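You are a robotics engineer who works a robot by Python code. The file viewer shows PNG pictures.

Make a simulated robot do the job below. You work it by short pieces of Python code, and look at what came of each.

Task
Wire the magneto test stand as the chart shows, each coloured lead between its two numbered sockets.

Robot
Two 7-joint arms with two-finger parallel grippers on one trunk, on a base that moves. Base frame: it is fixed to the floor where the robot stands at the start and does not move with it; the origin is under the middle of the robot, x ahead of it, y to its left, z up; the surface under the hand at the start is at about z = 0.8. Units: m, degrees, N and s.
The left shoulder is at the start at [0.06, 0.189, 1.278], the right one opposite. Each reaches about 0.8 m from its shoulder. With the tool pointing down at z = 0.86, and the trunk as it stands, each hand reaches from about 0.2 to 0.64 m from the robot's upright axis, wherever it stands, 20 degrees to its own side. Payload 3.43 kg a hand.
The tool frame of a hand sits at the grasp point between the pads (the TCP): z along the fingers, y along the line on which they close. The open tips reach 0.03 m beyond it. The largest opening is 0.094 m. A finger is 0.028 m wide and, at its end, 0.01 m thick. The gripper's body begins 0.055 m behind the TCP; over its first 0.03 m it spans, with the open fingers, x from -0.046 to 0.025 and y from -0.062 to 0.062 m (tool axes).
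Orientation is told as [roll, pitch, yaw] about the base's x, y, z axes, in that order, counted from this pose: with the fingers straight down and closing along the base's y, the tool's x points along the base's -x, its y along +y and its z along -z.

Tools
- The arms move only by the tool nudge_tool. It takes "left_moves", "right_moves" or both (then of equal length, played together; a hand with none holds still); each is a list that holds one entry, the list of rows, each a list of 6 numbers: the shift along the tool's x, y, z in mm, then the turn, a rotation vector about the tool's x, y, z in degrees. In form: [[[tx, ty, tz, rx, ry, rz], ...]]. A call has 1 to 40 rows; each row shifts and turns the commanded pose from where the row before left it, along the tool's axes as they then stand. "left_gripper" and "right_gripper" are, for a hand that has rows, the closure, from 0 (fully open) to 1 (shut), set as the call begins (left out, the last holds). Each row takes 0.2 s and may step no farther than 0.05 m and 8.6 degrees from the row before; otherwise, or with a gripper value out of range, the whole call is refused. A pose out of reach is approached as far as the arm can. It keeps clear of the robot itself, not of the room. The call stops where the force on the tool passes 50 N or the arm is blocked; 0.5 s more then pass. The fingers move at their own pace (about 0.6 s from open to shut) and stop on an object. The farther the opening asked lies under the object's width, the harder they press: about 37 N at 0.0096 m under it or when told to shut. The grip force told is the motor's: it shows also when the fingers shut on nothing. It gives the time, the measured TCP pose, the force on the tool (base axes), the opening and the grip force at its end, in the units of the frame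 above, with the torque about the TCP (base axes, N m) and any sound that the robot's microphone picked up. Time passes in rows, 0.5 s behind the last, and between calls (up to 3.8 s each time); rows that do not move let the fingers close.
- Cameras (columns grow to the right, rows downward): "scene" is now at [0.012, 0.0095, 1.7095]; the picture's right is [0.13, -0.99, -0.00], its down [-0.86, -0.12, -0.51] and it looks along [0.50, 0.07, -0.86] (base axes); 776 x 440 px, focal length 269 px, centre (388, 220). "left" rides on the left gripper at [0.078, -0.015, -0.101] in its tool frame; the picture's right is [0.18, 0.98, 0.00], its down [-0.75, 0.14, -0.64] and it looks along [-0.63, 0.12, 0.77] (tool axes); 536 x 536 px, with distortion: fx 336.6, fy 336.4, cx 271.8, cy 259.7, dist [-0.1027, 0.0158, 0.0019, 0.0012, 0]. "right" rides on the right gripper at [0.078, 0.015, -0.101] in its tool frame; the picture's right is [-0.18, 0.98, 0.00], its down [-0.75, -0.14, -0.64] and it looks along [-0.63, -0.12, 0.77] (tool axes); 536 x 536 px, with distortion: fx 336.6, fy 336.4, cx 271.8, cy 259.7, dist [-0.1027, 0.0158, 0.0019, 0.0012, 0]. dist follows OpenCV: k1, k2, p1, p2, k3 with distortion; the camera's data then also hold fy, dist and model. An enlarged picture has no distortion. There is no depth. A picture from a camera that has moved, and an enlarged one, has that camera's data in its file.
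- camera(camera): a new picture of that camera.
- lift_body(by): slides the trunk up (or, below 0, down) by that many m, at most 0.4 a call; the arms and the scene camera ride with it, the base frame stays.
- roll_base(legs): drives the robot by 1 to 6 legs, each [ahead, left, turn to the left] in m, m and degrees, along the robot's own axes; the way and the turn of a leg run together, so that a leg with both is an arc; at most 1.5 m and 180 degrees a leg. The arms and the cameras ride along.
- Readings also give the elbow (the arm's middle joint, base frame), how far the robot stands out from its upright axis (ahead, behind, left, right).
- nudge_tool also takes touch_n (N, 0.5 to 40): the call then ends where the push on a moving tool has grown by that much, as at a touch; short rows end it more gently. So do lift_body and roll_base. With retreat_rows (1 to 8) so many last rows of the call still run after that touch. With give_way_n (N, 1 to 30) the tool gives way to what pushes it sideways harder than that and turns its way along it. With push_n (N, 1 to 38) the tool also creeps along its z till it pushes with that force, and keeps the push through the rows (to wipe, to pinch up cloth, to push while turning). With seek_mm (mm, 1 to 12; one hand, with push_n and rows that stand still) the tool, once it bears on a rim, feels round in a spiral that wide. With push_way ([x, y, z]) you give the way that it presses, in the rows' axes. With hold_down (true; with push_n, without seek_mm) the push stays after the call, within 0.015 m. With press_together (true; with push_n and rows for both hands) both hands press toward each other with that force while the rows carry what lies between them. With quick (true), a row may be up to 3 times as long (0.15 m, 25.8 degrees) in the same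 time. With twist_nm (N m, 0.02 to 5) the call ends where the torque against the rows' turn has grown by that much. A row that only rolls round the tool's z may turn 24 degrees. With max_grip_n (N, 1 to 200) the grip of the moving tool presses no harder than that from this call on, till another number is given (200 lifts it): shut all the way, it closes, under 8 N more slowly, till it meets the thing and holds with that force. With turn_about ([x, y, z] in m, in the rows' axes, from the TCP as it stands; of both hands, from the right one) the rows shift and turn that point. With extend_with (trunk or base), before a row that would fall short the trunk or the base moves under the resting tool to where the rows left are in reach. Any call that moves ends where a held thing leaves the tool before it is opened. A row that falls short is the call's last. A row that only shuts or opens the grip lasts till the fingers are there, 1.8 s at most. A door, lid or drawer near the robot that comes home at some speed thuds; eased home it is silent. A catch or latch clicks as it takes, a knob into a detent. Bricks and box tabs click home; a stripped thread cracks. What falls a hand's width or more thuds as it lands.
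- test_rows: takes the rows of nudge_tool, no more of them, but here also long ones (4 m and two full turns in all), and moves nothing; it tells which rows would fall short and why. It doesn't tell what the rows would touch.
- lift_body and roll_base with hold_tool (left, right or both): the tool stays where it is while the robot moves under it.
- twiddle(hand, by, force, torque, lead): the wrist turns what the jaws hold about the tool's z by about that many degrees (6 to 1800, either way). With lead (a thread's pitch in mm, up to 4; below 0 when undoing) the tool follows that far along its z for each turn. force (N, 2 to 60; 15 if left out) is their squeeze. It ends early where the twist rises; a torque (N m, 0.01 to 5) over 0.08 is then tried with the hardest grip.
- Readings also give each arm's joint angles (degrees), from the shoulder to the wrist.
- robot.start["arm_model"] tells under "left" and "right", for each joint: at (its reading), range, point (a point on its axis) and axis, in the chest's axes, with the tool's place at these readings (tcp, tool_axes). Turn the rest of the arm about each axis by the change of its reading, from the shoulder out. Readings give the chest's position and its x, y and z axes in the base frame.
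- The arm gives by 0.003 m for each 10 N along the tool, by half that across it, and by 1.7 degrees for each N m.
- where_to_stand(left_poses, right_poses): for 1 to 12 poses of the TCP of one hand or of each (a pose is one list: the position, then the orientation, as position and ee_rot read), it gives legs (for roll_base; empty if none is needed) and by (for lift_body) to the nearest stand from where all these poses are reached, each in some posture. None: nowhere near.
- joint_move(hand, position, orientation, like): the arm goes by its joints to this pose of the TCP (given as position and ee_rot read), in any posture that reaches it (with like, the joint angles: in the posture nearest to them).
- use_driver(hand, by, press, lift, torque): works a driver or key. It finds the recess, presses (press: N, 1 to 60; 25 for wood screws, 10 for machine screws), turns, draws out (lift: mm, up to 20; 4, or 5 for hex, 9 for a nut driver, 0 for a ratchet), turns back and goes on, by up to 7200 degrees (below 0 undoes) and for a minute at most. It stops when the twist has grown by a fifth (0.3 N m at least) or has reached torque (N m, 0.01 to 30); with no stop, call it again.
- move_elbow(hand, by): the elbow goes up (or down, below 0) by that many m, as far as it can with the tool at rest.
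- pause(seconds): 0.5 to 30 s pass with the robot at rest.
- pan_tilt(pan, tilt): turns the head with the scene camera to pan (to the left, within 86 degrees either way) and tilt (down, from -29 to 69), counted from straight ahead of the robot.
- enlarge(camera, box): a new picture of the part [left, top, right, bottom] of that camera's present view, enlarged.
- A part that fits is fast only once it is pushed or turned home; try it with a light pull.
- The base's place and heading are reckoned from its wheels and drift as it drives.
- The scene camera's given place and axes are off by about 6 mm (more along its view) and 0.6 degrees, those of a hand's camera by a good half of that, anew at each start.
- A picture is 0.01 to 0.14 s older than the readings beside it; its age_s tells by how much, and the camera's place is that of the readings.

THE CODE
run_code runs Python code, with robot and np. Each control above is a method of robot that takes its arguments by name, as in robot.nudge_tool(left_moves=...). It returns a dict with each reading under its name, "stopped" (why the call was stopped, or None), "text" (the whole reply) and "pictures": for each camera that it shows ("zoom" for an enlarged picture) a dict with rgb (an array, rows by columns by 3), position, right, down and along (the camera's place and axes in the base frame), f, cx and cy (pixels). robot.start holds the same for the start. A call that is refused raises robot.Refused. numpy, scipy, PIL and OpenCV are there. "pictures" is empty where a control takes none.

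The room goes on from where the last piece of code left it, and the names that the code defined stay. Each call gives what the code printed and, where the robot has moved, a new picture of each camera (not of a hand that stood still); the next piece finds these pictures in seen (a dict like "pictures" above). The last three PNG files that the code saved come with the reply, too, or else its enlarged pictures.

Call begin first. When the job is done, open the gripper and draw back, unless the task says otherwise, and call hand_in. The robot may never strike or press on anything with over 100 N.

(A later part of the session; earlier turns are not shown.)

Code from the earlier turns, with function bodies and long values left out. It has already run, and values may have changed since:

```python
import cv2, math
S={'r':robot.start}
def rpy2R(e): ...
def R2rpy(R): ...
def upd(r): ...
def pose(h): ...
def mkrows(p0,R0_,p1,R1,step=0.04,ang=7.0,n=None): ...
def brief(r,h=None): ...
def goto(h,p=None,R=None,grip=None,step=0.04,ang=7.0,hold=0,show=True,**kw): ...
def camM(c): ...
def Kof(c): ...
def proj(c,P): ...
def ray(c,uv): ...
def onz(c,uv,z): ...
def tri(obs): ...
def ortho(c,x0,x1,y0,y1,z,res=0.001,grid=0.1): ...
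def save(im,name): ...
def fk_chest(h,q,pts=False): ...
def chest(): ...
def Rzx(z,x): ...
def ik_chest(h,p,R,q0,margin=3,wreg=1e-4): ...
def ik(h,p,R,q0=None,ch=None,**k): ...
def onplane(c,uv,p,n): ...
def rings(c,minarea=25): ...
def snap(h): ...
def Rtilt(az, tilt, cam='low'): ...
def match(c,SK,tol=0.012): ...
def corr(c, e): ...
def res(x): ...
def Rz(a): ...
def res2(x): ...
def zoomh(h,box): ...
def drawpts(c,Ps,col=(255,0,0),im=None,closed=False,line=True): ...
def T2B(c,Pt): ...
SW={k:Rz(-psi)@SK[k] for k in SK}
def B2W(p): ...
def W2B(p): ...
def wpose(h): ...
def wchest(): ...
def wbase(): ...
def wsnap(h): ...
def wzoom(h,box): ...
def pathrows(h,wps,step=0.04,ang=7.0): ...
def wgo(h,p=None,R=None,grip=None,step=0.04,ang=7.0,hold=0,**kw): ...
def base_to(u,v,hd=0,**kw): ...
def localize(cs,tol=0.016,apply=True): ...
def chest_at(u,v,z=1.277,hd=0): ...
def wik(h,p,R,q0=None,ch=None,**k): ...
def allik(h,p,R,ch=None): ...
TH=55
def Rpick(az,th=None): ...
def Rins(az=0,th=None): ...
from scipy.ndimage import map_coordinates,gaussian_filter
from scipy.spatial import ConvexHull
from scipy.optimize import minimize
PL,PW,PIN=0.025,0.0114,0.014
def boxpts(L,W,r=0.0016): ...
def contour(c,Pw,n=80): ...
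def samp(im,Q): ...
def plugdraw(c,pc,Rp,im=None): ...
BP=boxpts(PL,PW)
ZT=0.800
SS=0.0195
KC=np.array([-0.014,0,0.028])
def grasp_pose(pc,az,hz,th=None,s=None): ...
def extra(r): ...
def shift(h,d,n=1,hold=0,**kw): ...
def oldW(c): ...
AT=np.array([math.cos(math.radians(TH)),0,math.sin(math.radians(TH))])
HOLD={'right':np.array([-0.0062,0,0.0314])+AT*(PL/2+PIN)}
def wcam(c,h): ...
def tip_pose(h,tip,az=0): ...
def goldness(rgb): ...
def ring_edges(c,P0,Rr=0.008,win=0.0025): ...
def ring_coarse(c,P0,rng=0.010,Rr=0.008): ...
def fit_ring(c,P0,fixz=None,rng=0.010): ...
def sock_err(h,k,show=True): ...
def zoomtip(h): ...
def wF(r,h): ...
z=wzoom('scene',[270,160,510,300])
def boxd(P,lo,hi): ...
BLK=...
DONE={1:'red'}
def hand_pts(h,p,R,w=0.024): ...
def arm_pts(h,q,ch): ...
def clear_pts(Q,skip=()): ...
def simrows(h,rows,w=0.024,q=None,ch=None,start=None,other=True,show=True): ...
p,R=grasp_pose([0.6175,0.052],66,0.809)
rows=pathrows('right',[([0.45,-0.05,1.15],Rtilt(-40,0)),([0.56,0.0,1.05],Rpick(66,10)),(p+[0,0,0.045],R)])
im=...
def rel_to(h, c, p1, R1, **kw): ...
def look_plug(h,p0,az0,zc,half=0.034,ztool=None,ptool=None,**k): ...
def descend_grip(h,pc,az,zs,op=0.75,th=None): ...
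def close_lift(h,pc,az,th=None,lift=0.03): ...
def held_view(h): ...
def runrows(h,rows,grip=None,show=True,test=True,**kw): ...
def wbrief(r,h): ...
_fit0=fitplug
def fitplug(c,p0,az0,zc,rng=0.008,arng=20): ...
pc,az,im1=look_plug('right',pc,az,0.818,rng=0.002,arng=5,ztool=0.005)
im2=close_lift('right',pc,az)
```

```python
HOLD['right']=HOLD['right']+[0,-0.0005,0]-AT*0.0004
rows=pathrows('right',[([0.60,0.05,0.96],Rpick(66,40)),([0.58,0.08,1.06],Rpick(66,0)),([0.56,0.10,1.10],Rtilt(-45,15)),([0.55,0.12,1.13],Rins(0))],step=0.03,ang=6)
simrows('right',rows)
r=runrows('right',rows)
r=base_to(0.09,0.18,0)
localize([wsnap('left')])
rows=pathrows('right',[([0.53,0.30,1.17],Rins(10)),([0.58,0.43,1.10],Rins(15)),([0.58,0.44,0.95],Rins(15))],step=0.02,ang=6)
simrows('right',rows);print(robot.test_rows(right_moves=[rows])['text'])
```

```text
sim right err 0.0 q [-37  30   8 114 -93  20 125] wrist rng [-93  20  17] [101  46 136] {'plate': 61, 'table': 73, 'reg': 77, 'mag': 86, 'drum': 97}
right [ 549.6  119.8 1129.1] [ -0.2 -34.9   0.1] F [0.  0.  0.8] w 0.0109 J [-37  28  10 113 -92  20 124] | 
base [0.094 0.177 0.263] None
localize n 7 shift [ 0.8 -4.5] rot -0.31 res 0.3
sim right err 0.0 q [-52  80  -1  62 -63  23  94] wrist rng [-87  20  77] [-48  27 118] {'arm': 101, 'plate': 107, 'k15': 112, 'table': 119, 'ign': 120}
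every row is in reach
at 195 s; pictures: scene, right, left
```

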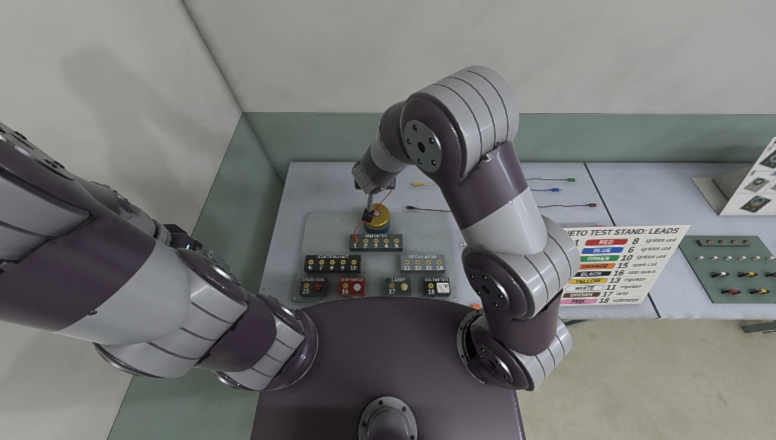

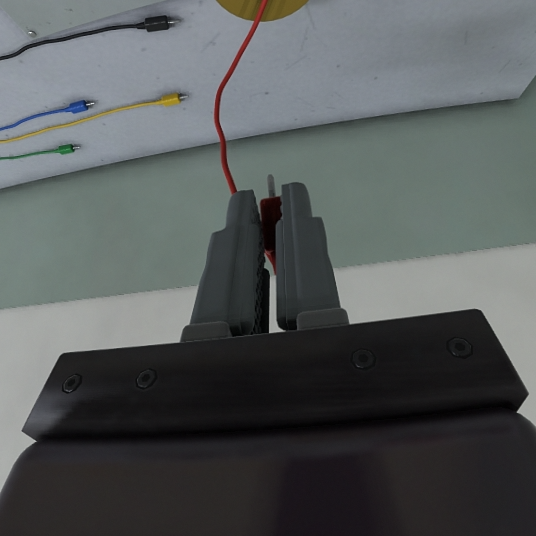

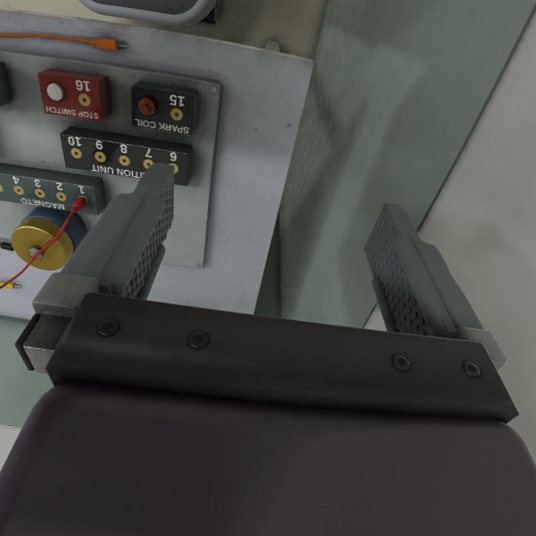

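```python
r=runrows('right',rows)
c1=wsnap('left')
rows=pathrows('right',[tip_pose('right',SW[8]+[0.04,0.03,0.04],10),tip_pose('right',SW[8]+[0,0,0.025],8)],step=0.015,ang=4)+[[0]*6]*3
simrows('right',rows)
r=runrows('right',rows)
d,im1,n,e=sock_err('right',8)
save(np.hstack([c1['rgb'],im1]),'f.png')
```

```text
right [579.8 438.  952.6] [  0.1 -34.9  14.9] F [-0.3 -0.1  0.2] w 0.0109 J [-53  78   0  62 -64  23  94] | 
sim right err 0.0 q [ -67   57   28   84 -104   31  161] wrist rng [-104   23  101] [-69  31 161] {'arm': 26, 'ign': 40, 'k15': 45, 'b15': 50, 'b16': 54}
right [415.3 361.5 916.9] [  0.2 -35.2   8.1] F [ 0.   0.1 -0.1] w 0.0109 J [ -67   56   30   82 -105   31  161] | 
socket 8 [2.  3.3 0.5] n 72 e 0.034 | socket-tip [  1.6   2.9 -23.7]
at 205 s; pictures: scene, right, f.png
```

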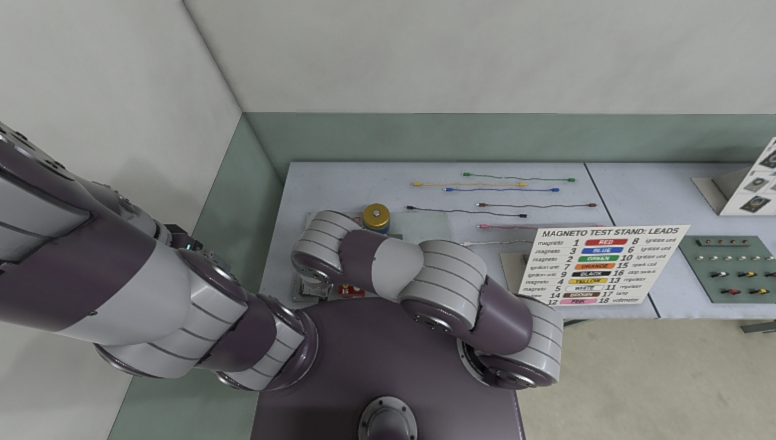

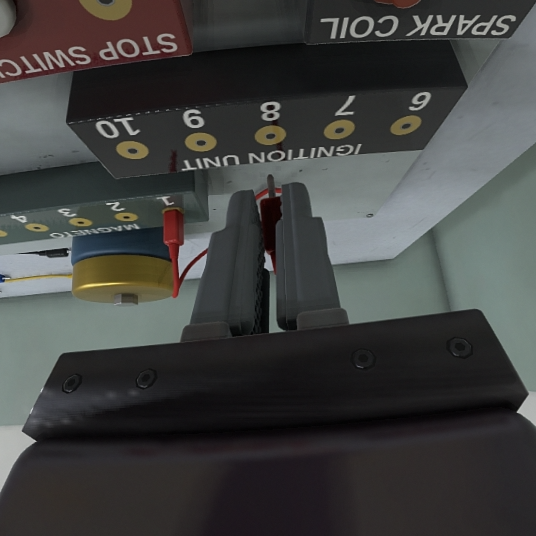

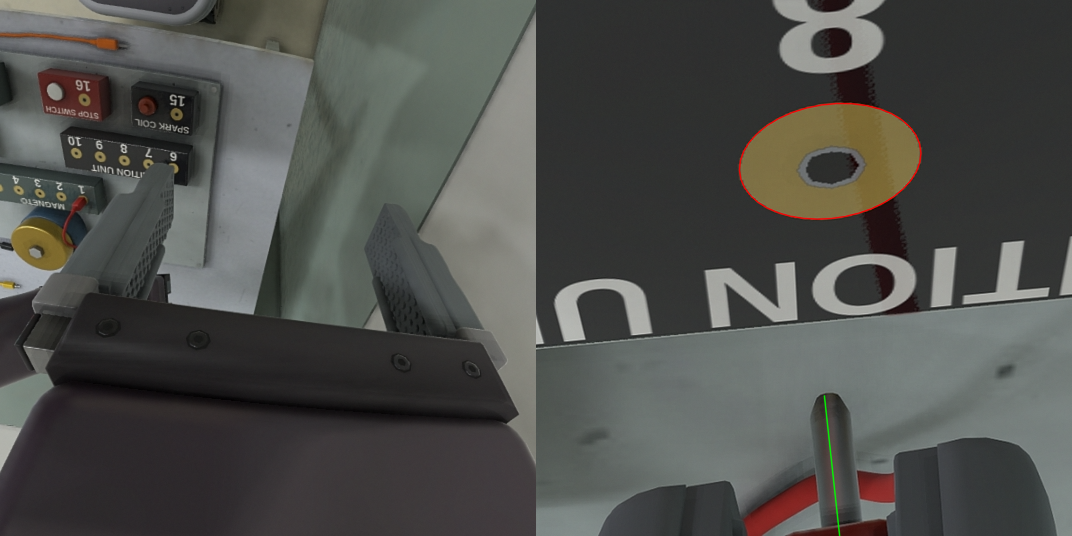

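```python
def align(h,k):
    d,im,n,e=sock_err(h,k)
    if n<40 or np.linalg.norm(d[:2])>0.012: raise Exception('poor ring fit')
    shift(h,d+[0,0,0.0045],n=max(1,int(abs(d[2])/0.005)),hold=3,show=False,touch_n=5)
    for it in range(4):
        d,im,n,e=sock_err(h,k)
        if n<35: raise Exception('poor ring fit')
        if np.linalg.norm(d[:2])<0.0007: break
        shift(h,[d[0]*0.7,d[1]*0.7,0],hold=3,show=False)
    return d,im
def enter(h,k,d):
    n_=int(round(-d[2]*1000))+5
    r=shift(h,[0,0,-0.001*n_],n=n_,touch_n=5,show=False)
    d,im,n,e=sock_err(h,k);return d,im
def seat(h,k,fmax=15):
    snapped=False
    for i in range(10):
        r=shift(h,[0,0,-0.0025],n=2,hold=2,show=False);F=wF(r,h);snapped|='snap' in r['text']
        print('  push',i,F.round(1),'z',round(wpose(h)[0][2]*1000,1))
        if F[2]>(12 if snapped else fmax):break
    return snapped,zoomtip(h)
def release(h,k,name,back=0.06):
    for i in range(6):
        F=wF(S['r'],h)
        if F[2]<1.5:break
        shift(h,[0,0,min(0.005,F[2]*0.0005)],n=2,hold=3,show=False)
    for i in range(3):
        r=shift(h,[0,0,0.001],hold=3,show=False);F=wF(r,h)
        if F[2]<-2.5:break
    print('  pull',F.round(1));shift(h,[0,0,-0.0012],hold=1,show=False)
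    shift(h,[0,0,0],hold=3,grip=0.76,show=False);im=zoomtip(h)
    shift(h,-wpose(h)[1][:,2]*back,n=6,hold=1);DONE[k]=name
    return im
d,im1=align('right',8)
d,im2=enter('right',8,d)
ims=[im1,im2]
if d[2]>0.0025:
    ok,im3=seat('right',8);ims.append(im3);print('snap',ok)
save(np.hstack(ims),'f.png')
```

```text
socket 8 [2.  3.3 0.5] n 72 e 0.036 | socket-tip [  1.6   2.9 -23.7]
socket 8 [1.6 2.8 0.6] n 67 e 0.043 | socket-tip [ 1.4 -0.2 -4.2]
socket 8 [1.7 2.2 0.8] n 67 e 0.038 | socket-tip [ 0.1 -0.2 -3.5]
right [416.5 365.7 894.7] [  0.2 -35.2   8.1] F [-0.1  0.4  0.3] w 0.0109 J [ -67   60   30   78 -105   31  161] | touch row 7 
socket 8 [1.7 2.3 0.6] n 65 e 0.033 | socket-tip [ 0.8 -2.  -0.5]
at 209 s; pictures: scene, right, f.png
```

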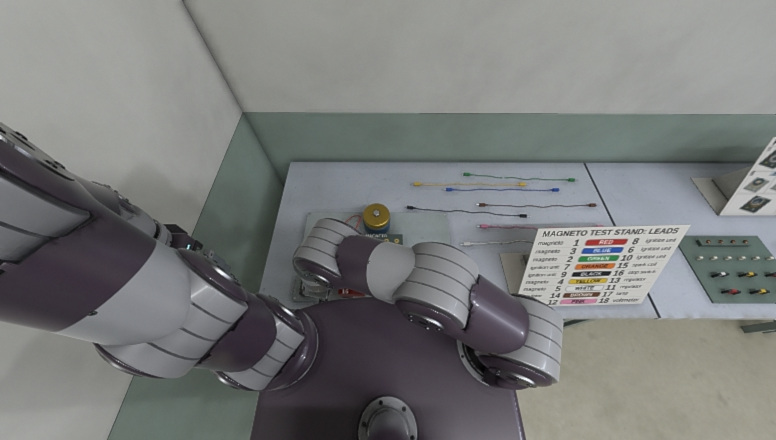

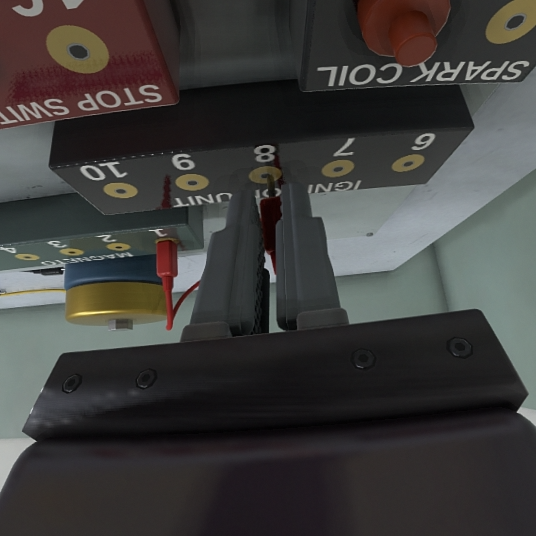

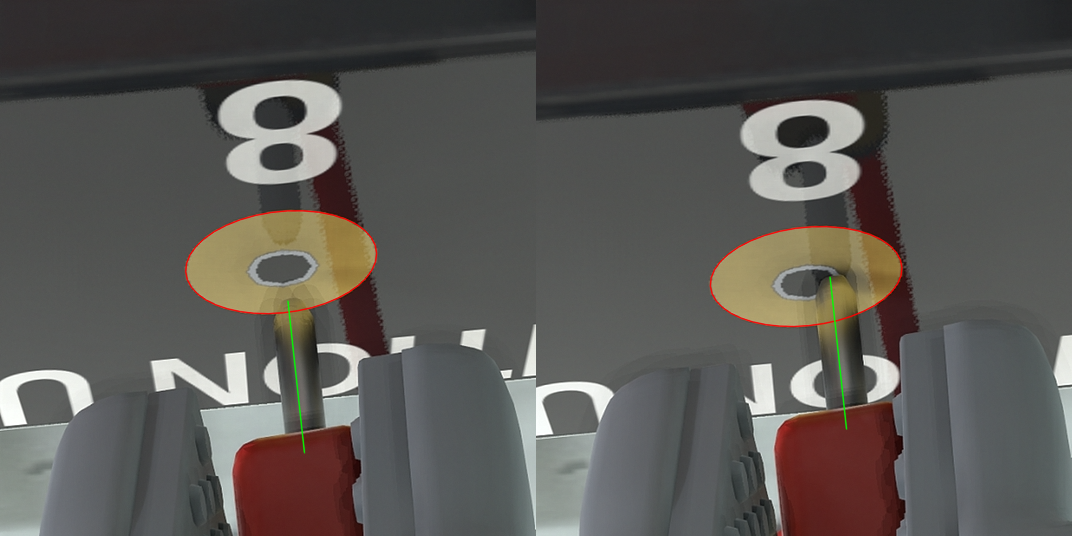

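```python
def enter(h,k,d):
    for it in range(5):
        n_=int(round(max(0,-d[2])*1000))+5
        r=shift(h,[0,0,-0.001*n_],n=n_,touch_n=4,show=False)
        d,im,n,e=sock_err(h,k)
        if d[2]>0.0022 or n<30: break
        shift(h,[d[0]*0.9,d[1]*0.9,0.0005],hold=3,show=False)
    return d,im
shift('right',[d[0]*0.9,d[1]*0.9,0.0005],hold=3,show=False)
d,im2=enter('right',8,d)
ims=[im2]
if d[2]>0.0022:
    ok,im3=seat('right',8);ims.append(im3);print('snap',ok)
save(np.hstack(ims),'f.png')
```

```text
right [417.6 365.1 893.4] [  0.3 -35.2   8.1] F [-0.9 -0.1 -0.4] w 0.0109 J [ -67   60   31   78 -105   31  162] | touch row 5 
socket 8 [1.7 3.8 0.7] n 66 e 0.037 | socket-tip [-0.2 -0.5 -0.1]
socket 8 [ 2.5  3.6 -0.3] n 65 e 0.042 | socket-tip [1.1 0.3 3.3]
  push 0 [-2.8  1.7  3.5] z 887.0
  push 1 [-2.9  1.6  6.9] z 884.1
  push 2 [-3.3 -1.1  9.3] z 884.6
right [416.  364.1 881.2] [  0.2 -35.4   8. ] F [-2.5 -1.6  7.6] w 0.0109 J [ -67   62   31   76 -106   31  162] |  heard: snap
  push 3 [-2.5 -1.6  7.6] z 881.2
  push 4 [-3.1  0.1  9.3] z 879.0
  push 5 [-2.6 -1.7 15. ] z 878.9
snap True
at 219 s; pictures: scene, right, f.png
```

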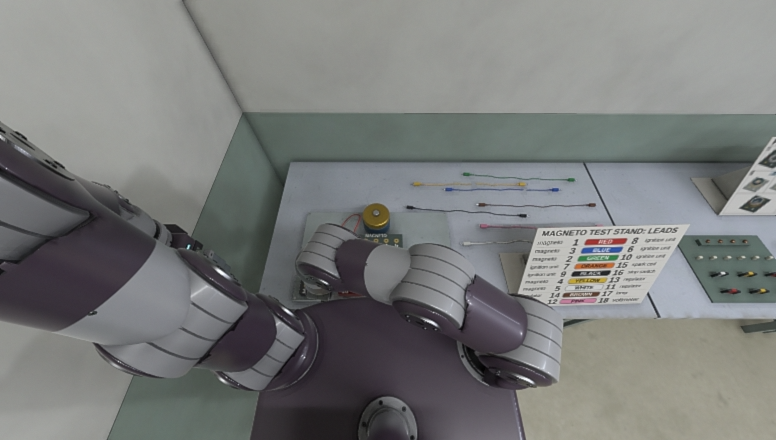

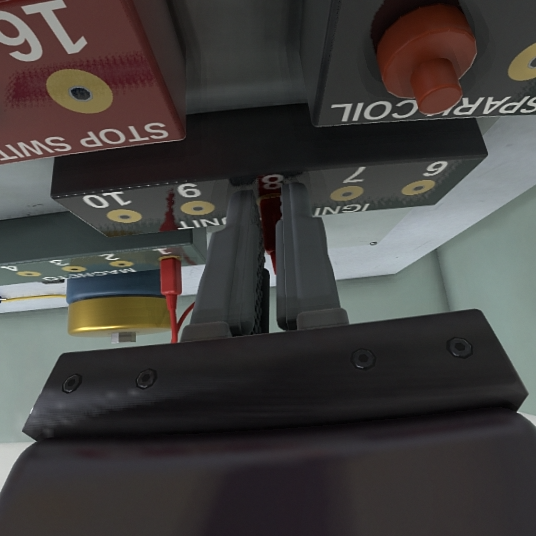

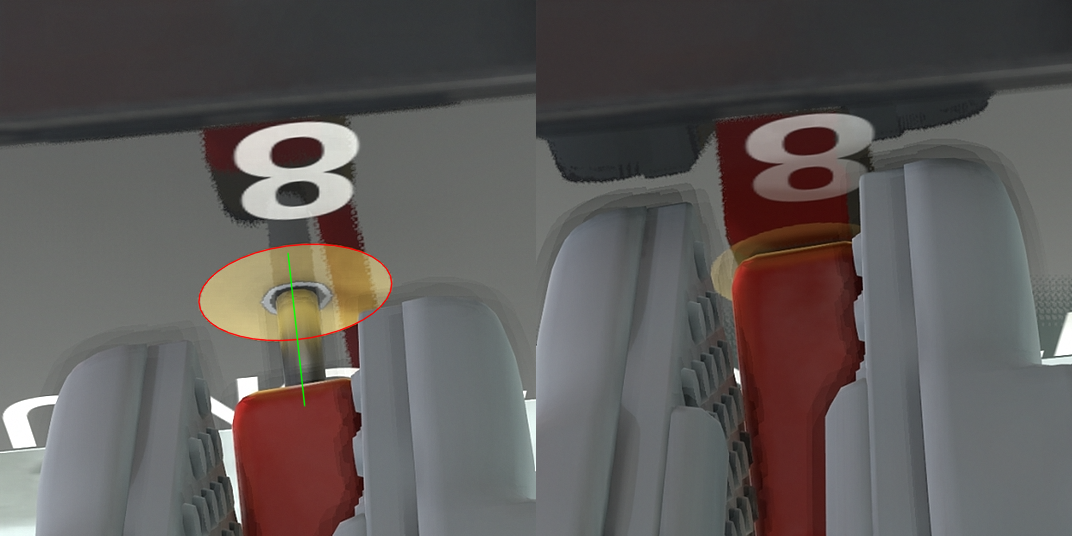

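```python
im=release('right',8,'red',back=0.04)
p,R=wpose('right')
rows=pathrows('right',[(p+[0,0,0.05],Rins(20)),([0.44,0.25,1.06],Rtilt(10,15)),([0.50,0.0,1.15],Rtilt(0,0))])
simrows('right',rows)
r=runrows('right',rows)
z=wzoom('scene',[280,160,520,300])
save(im,'f.png');save(z['rgb'],'g.png')
```

```text
pull [-3.   2.  -5.4]
Traceback (most recent call last):
  File "code49", line 2, in <module>
    im=release('right',8,'red',back=0.04)
  File "code47", line 33, in release
    shift(h,-wpose(h)[1][:,2]*back,n=6,hold=1);DONE[k]=name
    ~~~~~^^^^^^^^^^^^^^^^^^^^^^^^^^^^^^^^^^^^^
  File "code24", line 7, in shift
    return runrows(h,[row]*n+[[0]*6]*hold,**kw)
  File "code43", line 38, in runrows
    if 'every row' not in tx: raise Exception(tx)
                              ^^^^^^^^^^^^^^^^^^^
Exception: right hand would fall short: row 2, 3, 4, 5, 6 (row 2: the arm would meet the robot's body; short by 0.004 m and 0.0 degrees; the last pose is in reach with the trunk moved by -0.25 m; with extend_with the robot looks for a place from which the rows are in reach)
at 225 s; pictures: scene, right, 368_zoom.png
```

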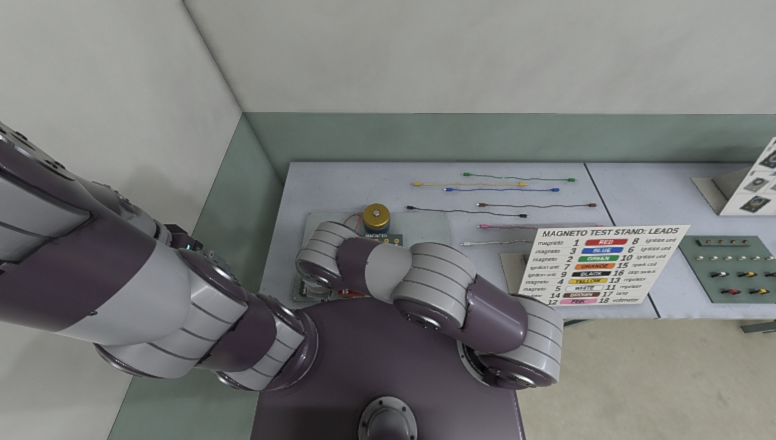

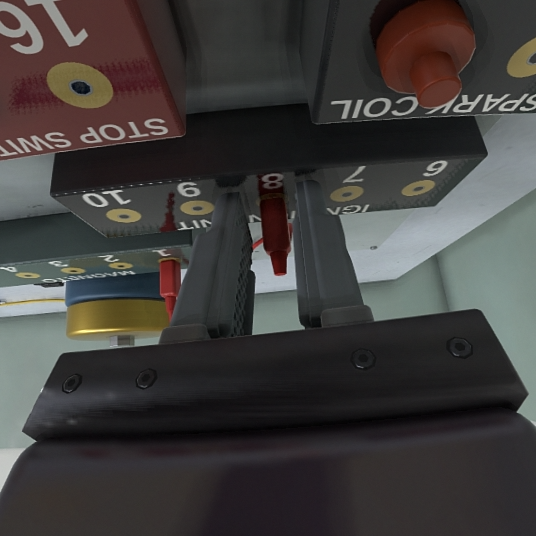

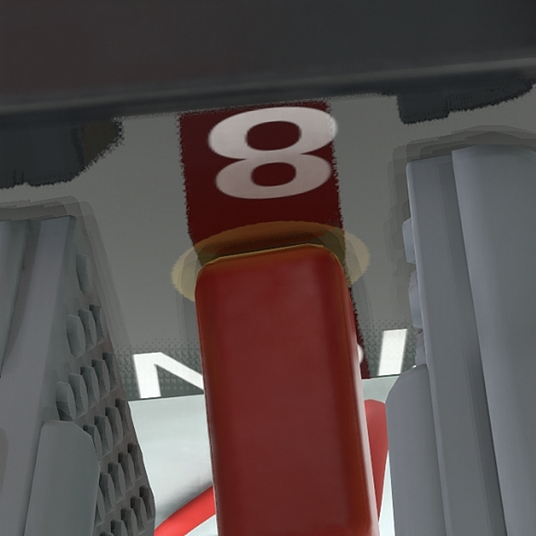

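```python
DONE[8]='red'
p,R=wpose('right')
for cand in ([(p+[0,0,0.06],R),(p+[0.02,0,0.10],Rtilt(15,25)),([0.47,0.25,1.06],Rtilt(10,15)),([0.50,0.0,1.15],Rtilt(0,0))],
             [(p+[0,0,0.05],Rtilt(8,28)),(p+[0.0,0,0.10],Rtilt(15,15)),([0.47,0.25,1.06],Rtilt(10,10)),([0.50,0.0,1.15],Rtilt(0,0))]):
    rows=pathrows('right',cand,step=0.02);tx=robot.test_rows(right_moves=[rows])['text'];print(tx)
    if 'every' in tx:break
simrows('right',rows)
r=runrows('right',rows)
z=wzoom('scene',[280,160,520,300])
```

```text
every row is in reach
sim right err 0.0 q [ -1  19  10 114   0  37   1] wrist rng [-104   12    1] [  0  37 160] {'p8': 11, 'ign': 17, 'arm': 28, 'k15': 34, 'b15': 35}
right [ 497.5   -1.4 1151.2] [ 0.2 -0.2  0.2] F [-0.3 -0.3 -0.3] w 0.023 J [  0  29 -11 127   0  35   0] |
at 231 s; pictures: scene, right, 374_zoom.png
```

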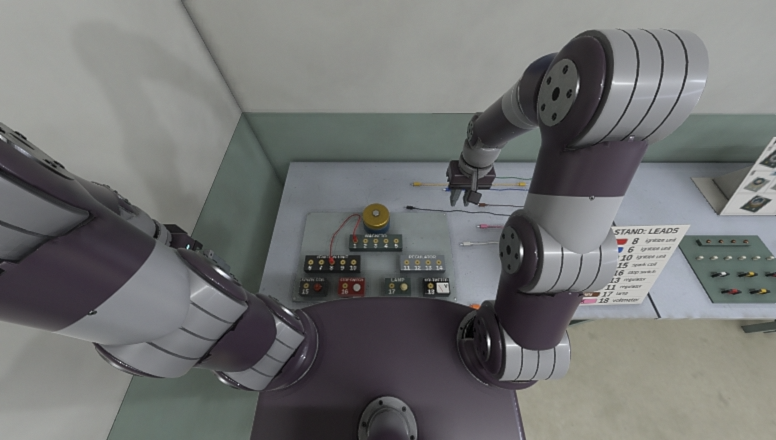

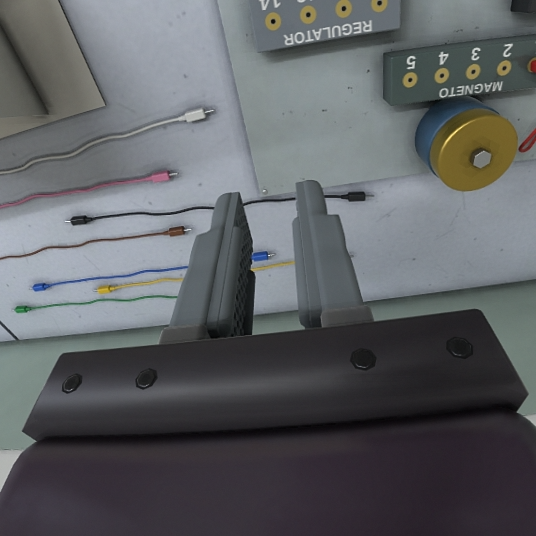

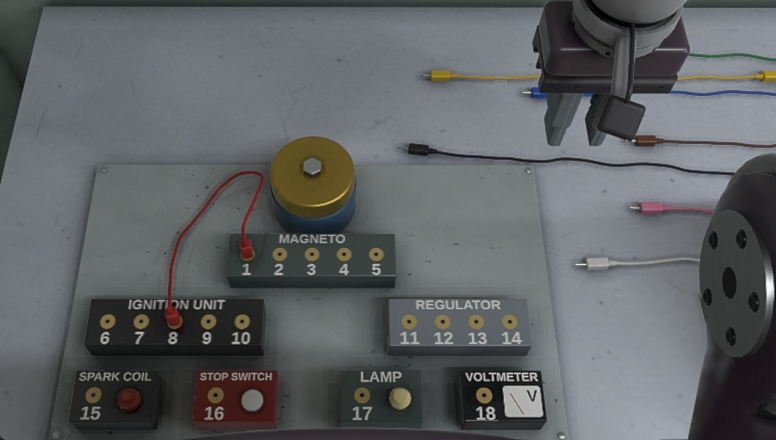

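```python
def hover(h,p0,az,zs,via,grip=0.55,th=None,hz=0.045,rng=0.01,arng=20,go=True):
    p,R=grasp_pose(p0,az,zs+0.001,th);rows=pathrows(h,list(via)+[(p+[0,0,hz],R)])
    q,_,mn,e=simrows(h,rows+mkrows(p+[0,0,hz],R,p,R),w=0.024)
    tx=robot.test_rows(**{h+'_moves':[(rows+mkrows(p+[0,0,hz],R,p,R))[:40]]})['text']
    bad={k:v for k,v in mn.items() if v<0.004 and k not in('plate','table')}
    if bad or 'every' not in tx or not go: print('NOT RUN',bad,tx);return None
    runrows(h,rows+[[0]*6]*2,grip=grip)
    return look_plug(h,p0,az,zs+0.006,rng=rng,arng=arng)
r=wgo('right',[0.47,0.0,1.2],Rtilt(0,0),show=False)
r=base_to(0.26,-0.17,0)
localize([wsnap('left')])
o=hover('right',[0.7725,-0.075],90,ZT,[([0.68,-0.2,1.12],Rtilt(-40,0)),([0.74,-0.12,1.0],Rpick(90,30))])
if o: pc,az,im=o;save(im,'f.png')
```

```text
base [ 0.255 -0.17   0.574] None
localize n 14 shift [4.2 6.5] rot -0.17 res 0.33
sim right err 0.6 q [-12 111 -12  51  80  54  38] wrist rng [ 0 33 12] [81 54 65] {'table': 0, 'chart': 87, 'plate': 91, 'wallB': 100, 'foot': 220}
right [774.1 -92.4 873.6] [ -0.1  55.  -90.2] F [1.3 0.7 0.1] w 0.0426 J [-12  96  -2  59  83  54  34] | 
 plug [772.  -73.4 806. ] 90.1 score 32.8 in tool [-43.4  -1.9  55.8] daz -0.1
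at 239 s; pictures: scene, right, left, f.png
```

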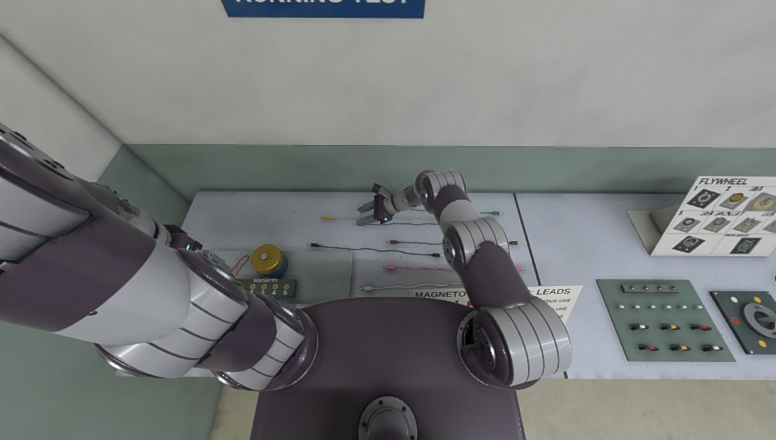

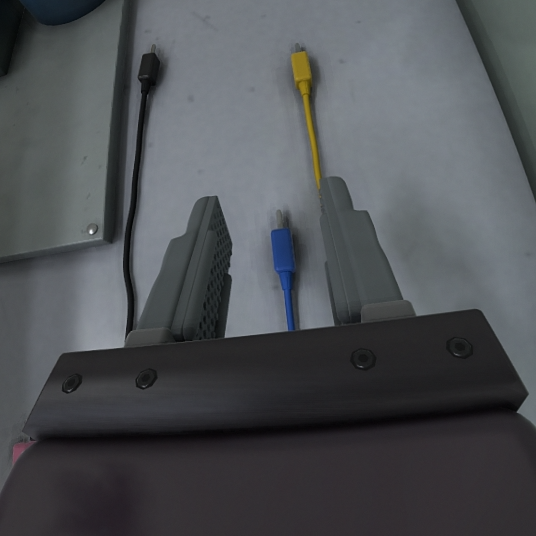

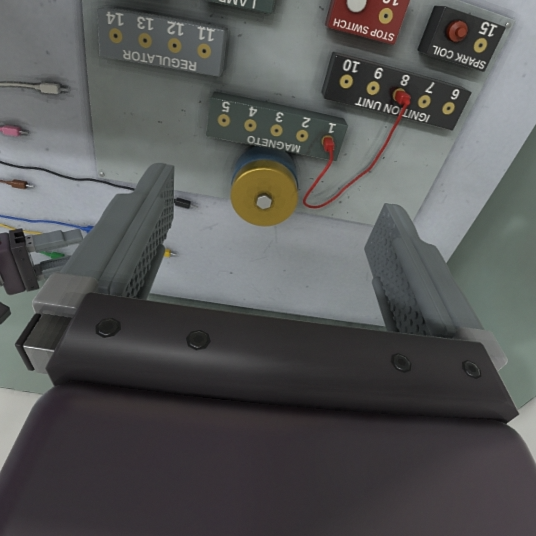

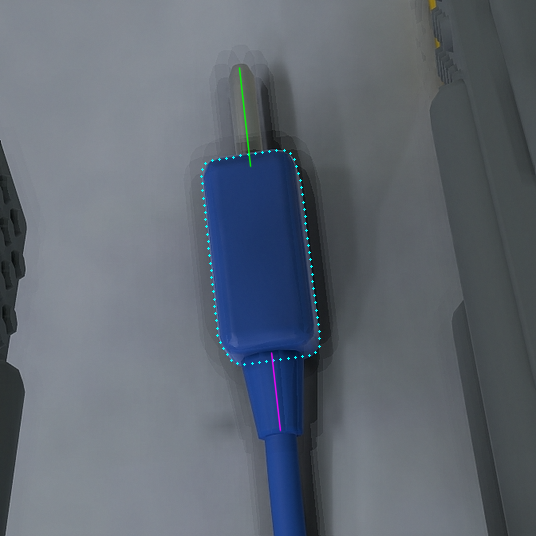

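```python
def centre(h,pc,az,zs,th=None):
    t=math.radians(TH if th is None else th);at=np.array([math.cos(t),0,math.sin(t)]);im=None
    for it in range(2):
        p,R=S['z']['tool'];ct=R.T@(pc-p);ea=(ct-KC)@at-(SS-PL/2)
        print('  along err',round(ea*1000,1),'side',round(ct[1]*1000,1))
        if abs(ea)<0.0011 and abs(ct[1])<0.002:break
        d=R@(at*ea+np.array([0,ct[1],0]));d[2]=0.002
        shift(h,d,hold=2,show=False)
        r=shift(h,[0,0,-0.008],n=8,touch_n=2.5,show=False);shift(h,[0,0,0.0012],hold=2,show=False)
        pc,az,im=look_plug(h,pc,az,zs+0.006,rng=0.003,arng=5,ztool=0.005)
    return pc,az,im
def pick(h,pc,az,zs,op=0.76,th=None):
    pc,az,im1=descend_grip(h,pc,az,zs,op,th)
    pc,az,im=centre(h,pc,az,zs,th)
    if im is not None: im1=im
    im2=close_lift(h,pc,az,th)
    save(np.hstack([im1,im2]),'f.png')
pick('right',pc,az,ZT,op=0.78)
```

```text
plug [771.8 -73.6 806. ] 84.2 score 18.8 in tool [-15.7  -0.7  39.8] daz -5.8
right [767.1 -95.4 829.8] [  0.2  54.9 -96. ] F [0.4 0.7 0.3] w 0.0208 J [-13 101   0  55  92  50  29] | touch row 8 
 touch corner z 802.2
 plug [771.1 -74.1 807.3] 77.0 score 14.2 in tool [-5.8  0.5 31. ] daz -7.0
  along err 0.2 side 0.5
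right [768.7 -95.2 862.3] [  0.1  54.8 -96. ] F [-0.6  0.3  0.4] w 0.011 J [-13  93   3  63  93  50  26] |
at 247 s; pictures: scene, right, f.png
```

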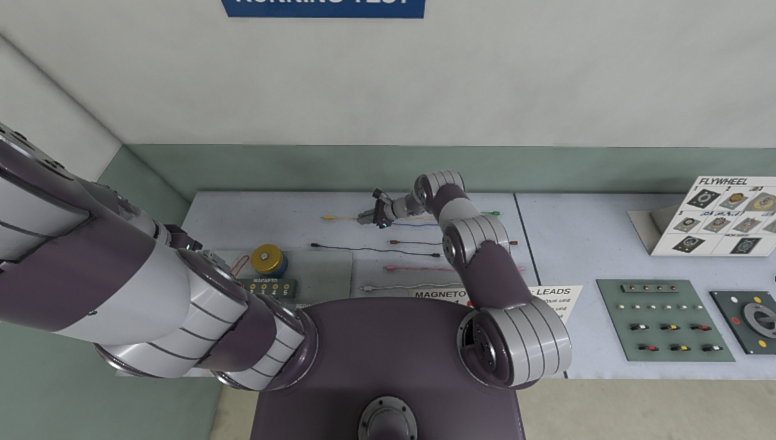

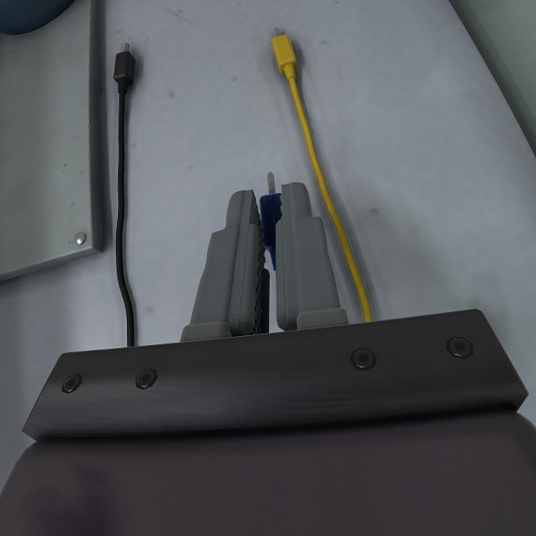

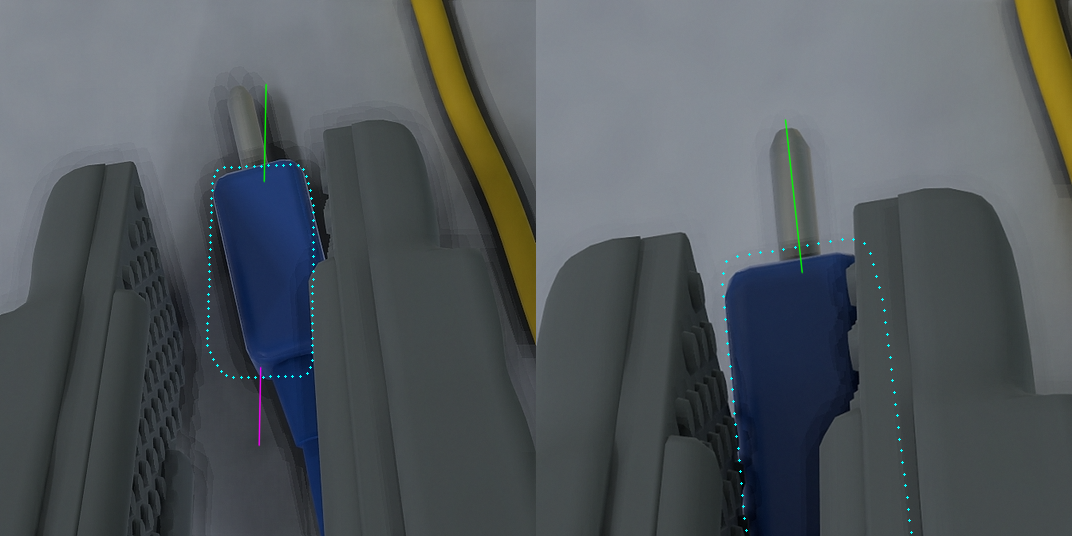

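```python
from matplotlib.path import Path as MPath
def fitplug_fixed(c,p0,az,zc,rng=0.004):
    h=c['hand'];w=S['r'][h+'_width'];sg=1 if h=='right' else -1
    uv=proj(c,T2B(c,[[x_,sg*y_,z_] for x_ in(-0.014,0.016) for y_ in(w/2-0.0022,w/2+0.013) for z_ in(-0.04,0.028)]));occ=MPath(uv[ConvexHull(uv).vertices])
    ppm=c['f']/np.linalg.norm(np.r_[p0[:2],zc]-c['position'])*0.001
    lab=gaussian_filter(cv2.cvtColor(np.ascontiguousarray(c['rgb']),cv2.COLOR_RGB2LAB).astype(float),(0.12*ppm,0.12*ppm,0))
    Ra=Rz(math.radians(az));P0=np.r_[p0[:2],zc]
    G=proj(c,np.array([[i,j,0.006] for i in np.linspace(-0.007,0.007,5) for j in(-0.002,0,0.002)])@Ra.T+P0);G=G[~occ.contains_points(G)]
    col=np.median(samp(lab,G),0);chroma=np.hypot(col[1]-128,col[2]-128)
    D=np.linalg.norm((lab-col)*np.array([0.15 if chroma>9 else 1.0,1,1]),axis=2)
    Q0,N=contour(c,BP@Ra.T+P0);u0=proj(c,P0)[0]
    def score(y):
        Q=Q0+proj(c,P0+[y[0]*0.001,y[1]*0.001,0])[0]-u0;m=~occ.contains_points(Q+N*0.6*ppm);s=0
        for d in(0.25,0.6):
            a=Q[m]+N[m]*d*ppm;b_=Q[m]-N[m]*d*ppm
            s+=np.clip(map_coordinates(D,[a[:,1],a[:,0]],order=1,mode='nearest')-map_coordinates(D,[b_[:,1],b_[:,0]],order=1,mode='nearest'),-5,30).sum()/max(50,m.sum())
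        return -s
    g=np.arange(-rng*1000,rng*1000+0.01,0.5);y0=min(((score((i,j)),i,j) for i in g for j in g))[1:]
    s=minimize(score,y0,method='Nelder-Mead',options=dict(initial_simplex=np.array(y0)+np.array([[0,0],[0.3,0],[0,0.3]]),xatol=0.02,fatol=0.02))
    return np.r_[P0[:2]+s.x*0.001,az],-s.fun
_fit1=fitplug
def fitplug(c,p0,az0,zc,rng=0.008,arng=20):
    return fitplug_fixed(c,p0,az0,zc,max(rng,0.004)) if arng<=5 else _fit1(c,p0,az0,zc,rng,arng)
HOLD['right']=HOLD['right']-AT*0.0006
rows=pathrows('right',[([0.755,-0.13,0.95],Rpick(86,35)),([0.72,-0.22,1.06],Rpick(86,0)),([0.70,-0.30,1.13],Rtilt(-45,10)),([0.70,-0.35,1.18],Rtilt(-10,30))],step=0.02,ang=5)
simrows('right',rows)
r=runrows('right',rows+[[0]*6]*3)
```

```text
Traceback (most recent call last):
  File "code53", line 2, in <module>
    from matplotlib.path import Path as MPath
ModuleNotFoundError: No module named 'matplotlib'
at 247 s; pictures: none, as the robot has not moved
```

```python
class MPath:
    def __init__(s,V): s.e=ConvexHull(V).equations
    def contains_points(s,Q): return (Q@s.e[:,:2].T+s.e[:,2]<=0).all(1)
def fitplug_fixed(c,p0,az,zc,rng=0.004):
    h=c['hand'];w=S['r'][h+'_width'];sg=1 if h=='right' else -1
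    uv=proj(c,T2B(c,[[x_,sg*y_,z_] for x_ in(-0.014,0.016) for y_ in(w/2-0.0022,w/2+0.013) for z_ in(-0.04,0.028)]));occ=MPath(uv)
    ppm=c['f']/np.linalg.norm(np.r_[p0[:2],zc]-c['position'])*0.001
    lab=gaussian_filter(cv2.cvtColor(np.ascontiguousarray(c['rgb']),cv2.COLOR_RGB2LAB).astype(float),(0.12*ppm,0.12*ppm,0))
    Ra=Rz(math.radians(az));P0=np.r_[p0[:2],zc]
    G=proj(c,np.array([[i,j,0.006] for i in np.linspace(-0.007,0.007,5) for j in(-0.002,0,0.002)])@Ra.T+P0);G=G[~occ.contains_points(G)]
    col=np.median(samp(lab,G),0);chroma=np.hypot(col[1]-128,col[2]-128)
    D=np.linalg.norm((lab-col)*np.array([0.15 if chroma>9 else 1.0,1,1]),axis=2)
    Q0,N=contour(c,BP@Ra.T+P0);u0=proj(c,P0)[0]
    def score(y):
        Q=Q0+proj(c,P0+[y[0]*0.001,y[1]*0.001,0])[0]-u0;m=~occ.contains_points(Q+N*0.6*ppm);s=0
        for d in(0.25,0.6):
            a=Q[m]+N[m]*d*ppm;b_=Q[m]-N[m]*d*ppm
            s+=np.clip(map_coordinates(D,[a[:,1],a[:,0]],order=1,mode='nearest')-map_coordinates(D,[b_[:,1],b_[:,0]],order=1,mode='nearest'),-5,30).sum()/max(50,m.sum())
        return -s
    g=np.arange(-rng*1000,rng*1000+0.01,0.5);y0=min(((score((i,j)),i,j) for i in g for j in g))[1:]
    s=minimize(score,y0,method='Nelder-Mead',options=dict(initial_simplex=np.array(y0)+np.array([[0,0],[0.3,0],[0,0.3]]),xatol=0.02,fatol=0.02))
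    return np.r_[P0[:2]+s.x*0.001,az],-s.fun
_fit1=fitplug
def fitplug(c,p0,az0,zc,rng=0.008,arng=20):
    return fitplug_fixed(c,p0,az0,zc,max(rng,0.004)) if arng<=5 else _fit1(c,p0,az0,zc,rng,arng)
HOLD['right']=HOLD['right']-AT*0.0006
rows=pathrows('right',[([0.755,-0.13,0.95],Rpick(86,35)),([0.72,-0.22,1.06],Rpick(86,0)),([0.70,-0.30,1.13],Rtilt(-45,10)),([0.70,-0.35,1.18],Rtilt(-10,30))],step=0.02,ang=5)
simrows('right',rows)
r=runrows('right',rows+[[0]*6]*3)
```

```text
sim right err 0.0 q [ -6  21 -10 140 -87   8 102] wrist rng [-87   8  27] [ 91  47 114] {'table': 51, 'plate': 99, 'wallB': 110, 'chart': 158, 'foot': 222}
right [ 699.4 -350.5 1175.5] [ -0.1 -30.   -9.9] F [ 0.4  0.  -0.4] w 0.011 J [ -6  10  12 129 -87   8 102] |
at 255 s; pictures: scene, right
```

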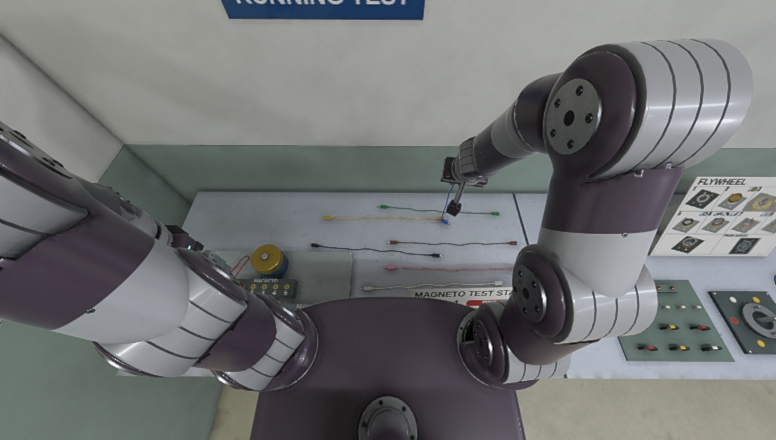

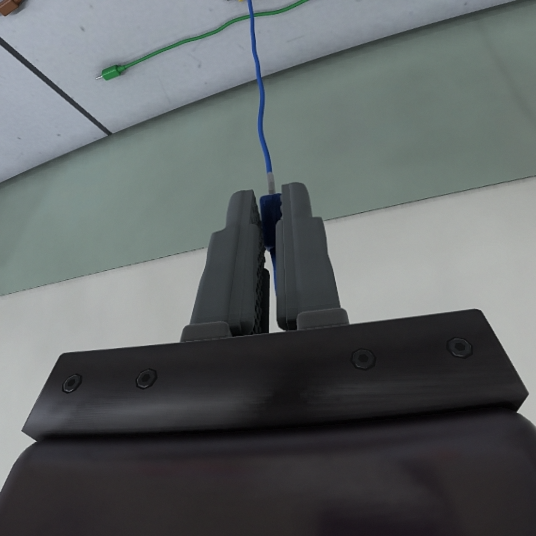

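```python
z=wzoom('scene',[390,150,510,250])
c=wsnap('scene')
for zz in(0.81,0.83,0.85,0.87): print(onz(c,(446,222),zz))
```

```text
[ 0.7796 -0.3954  0.81  ]
[ 0.7683 -0.3906  0.83  ]
[ 0.7569 -0.3857  0.85  ]
[ 0.7455 -0.3809  0.87  ]
at 255 s; pictures: 410_zoom.png
```

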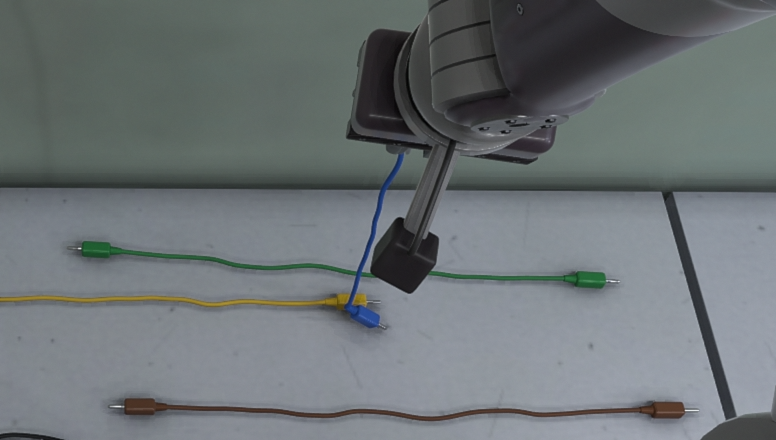

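```python
r=upd(robot.lift_body(by=0.08));print(r['stopped'],wchest()[0],wpose('right')[0])
z1=wzoom('scene',[390,150,510,250])
r=base_to(0.09,0.12,0)
r=upd(robot.pause(seconds=2))
localize([wsnap('left')])
z2=wzoom('scene',[390,150,510,250])
```

```text
None [ 0.2565 -0.1758  1.358 ] [ 0.699  -0.3492  1.2558]
base [0.095 0.111 1.246] None
localize n 7 shift [ 2.7 -4.4] rot -0.01 res 0.35
at 263 s; pictures: scene, right, left, 413_zoom.png, 417_zoom.png
```

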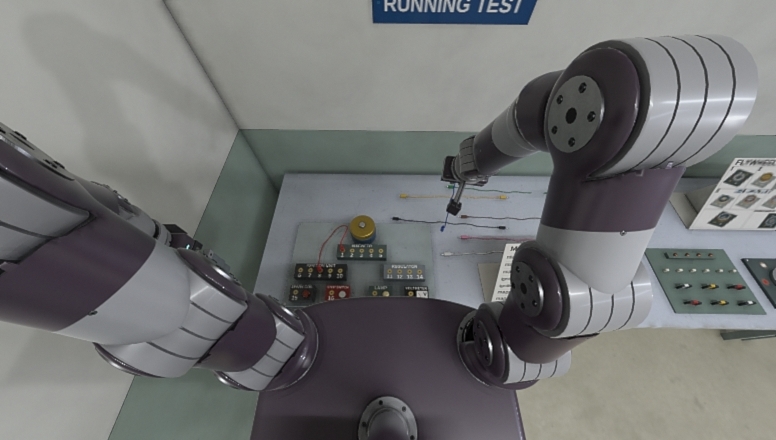

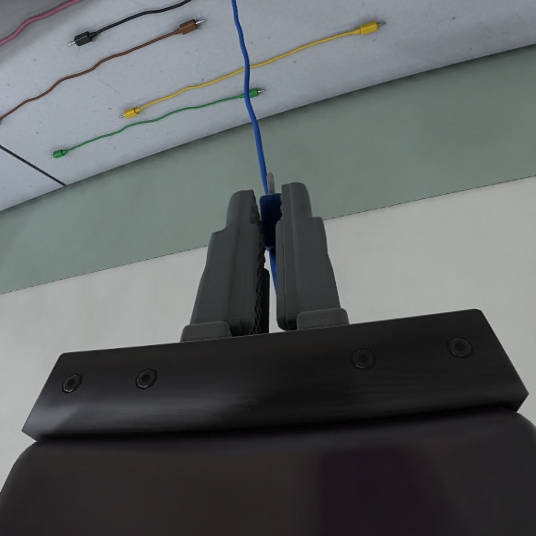

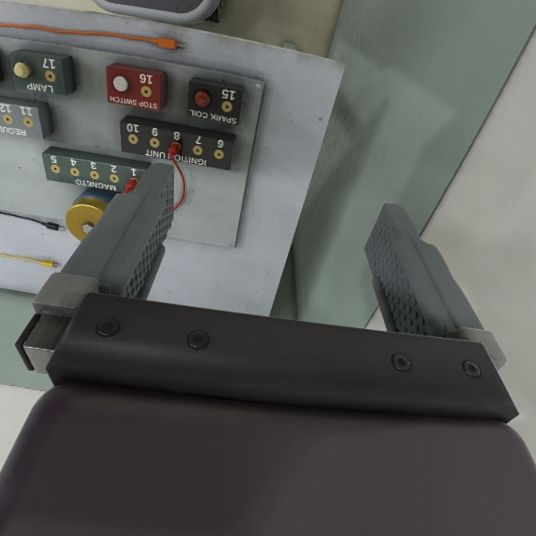

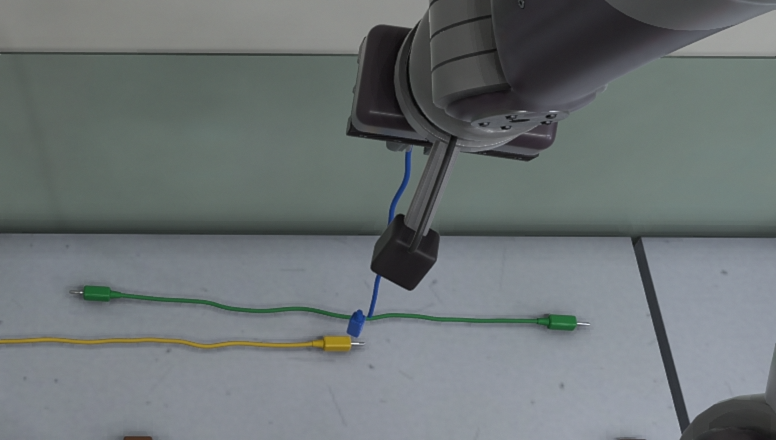

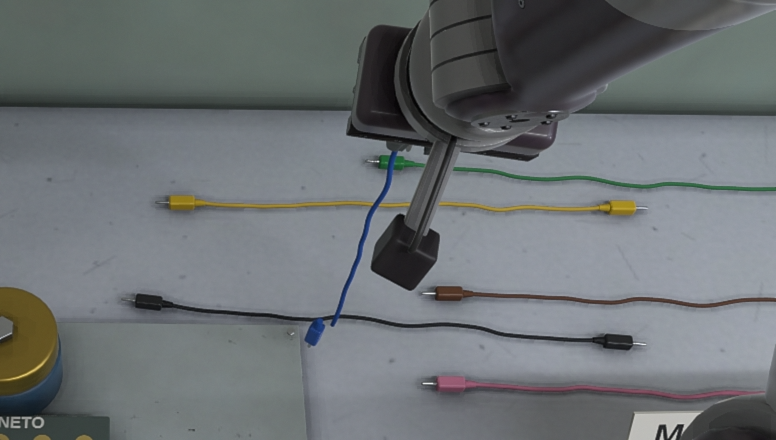

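```python
ims=[]
for i in range(4):
    ims.append(wzoom('scene',[415,195,475,245])['rgb'][:,188:588]);robot.pause(seconds=0.5+0.13*i)
save(np.hstack(ims),'f.png')
```

```text
at 269 s; pictures: scene, f.png
```

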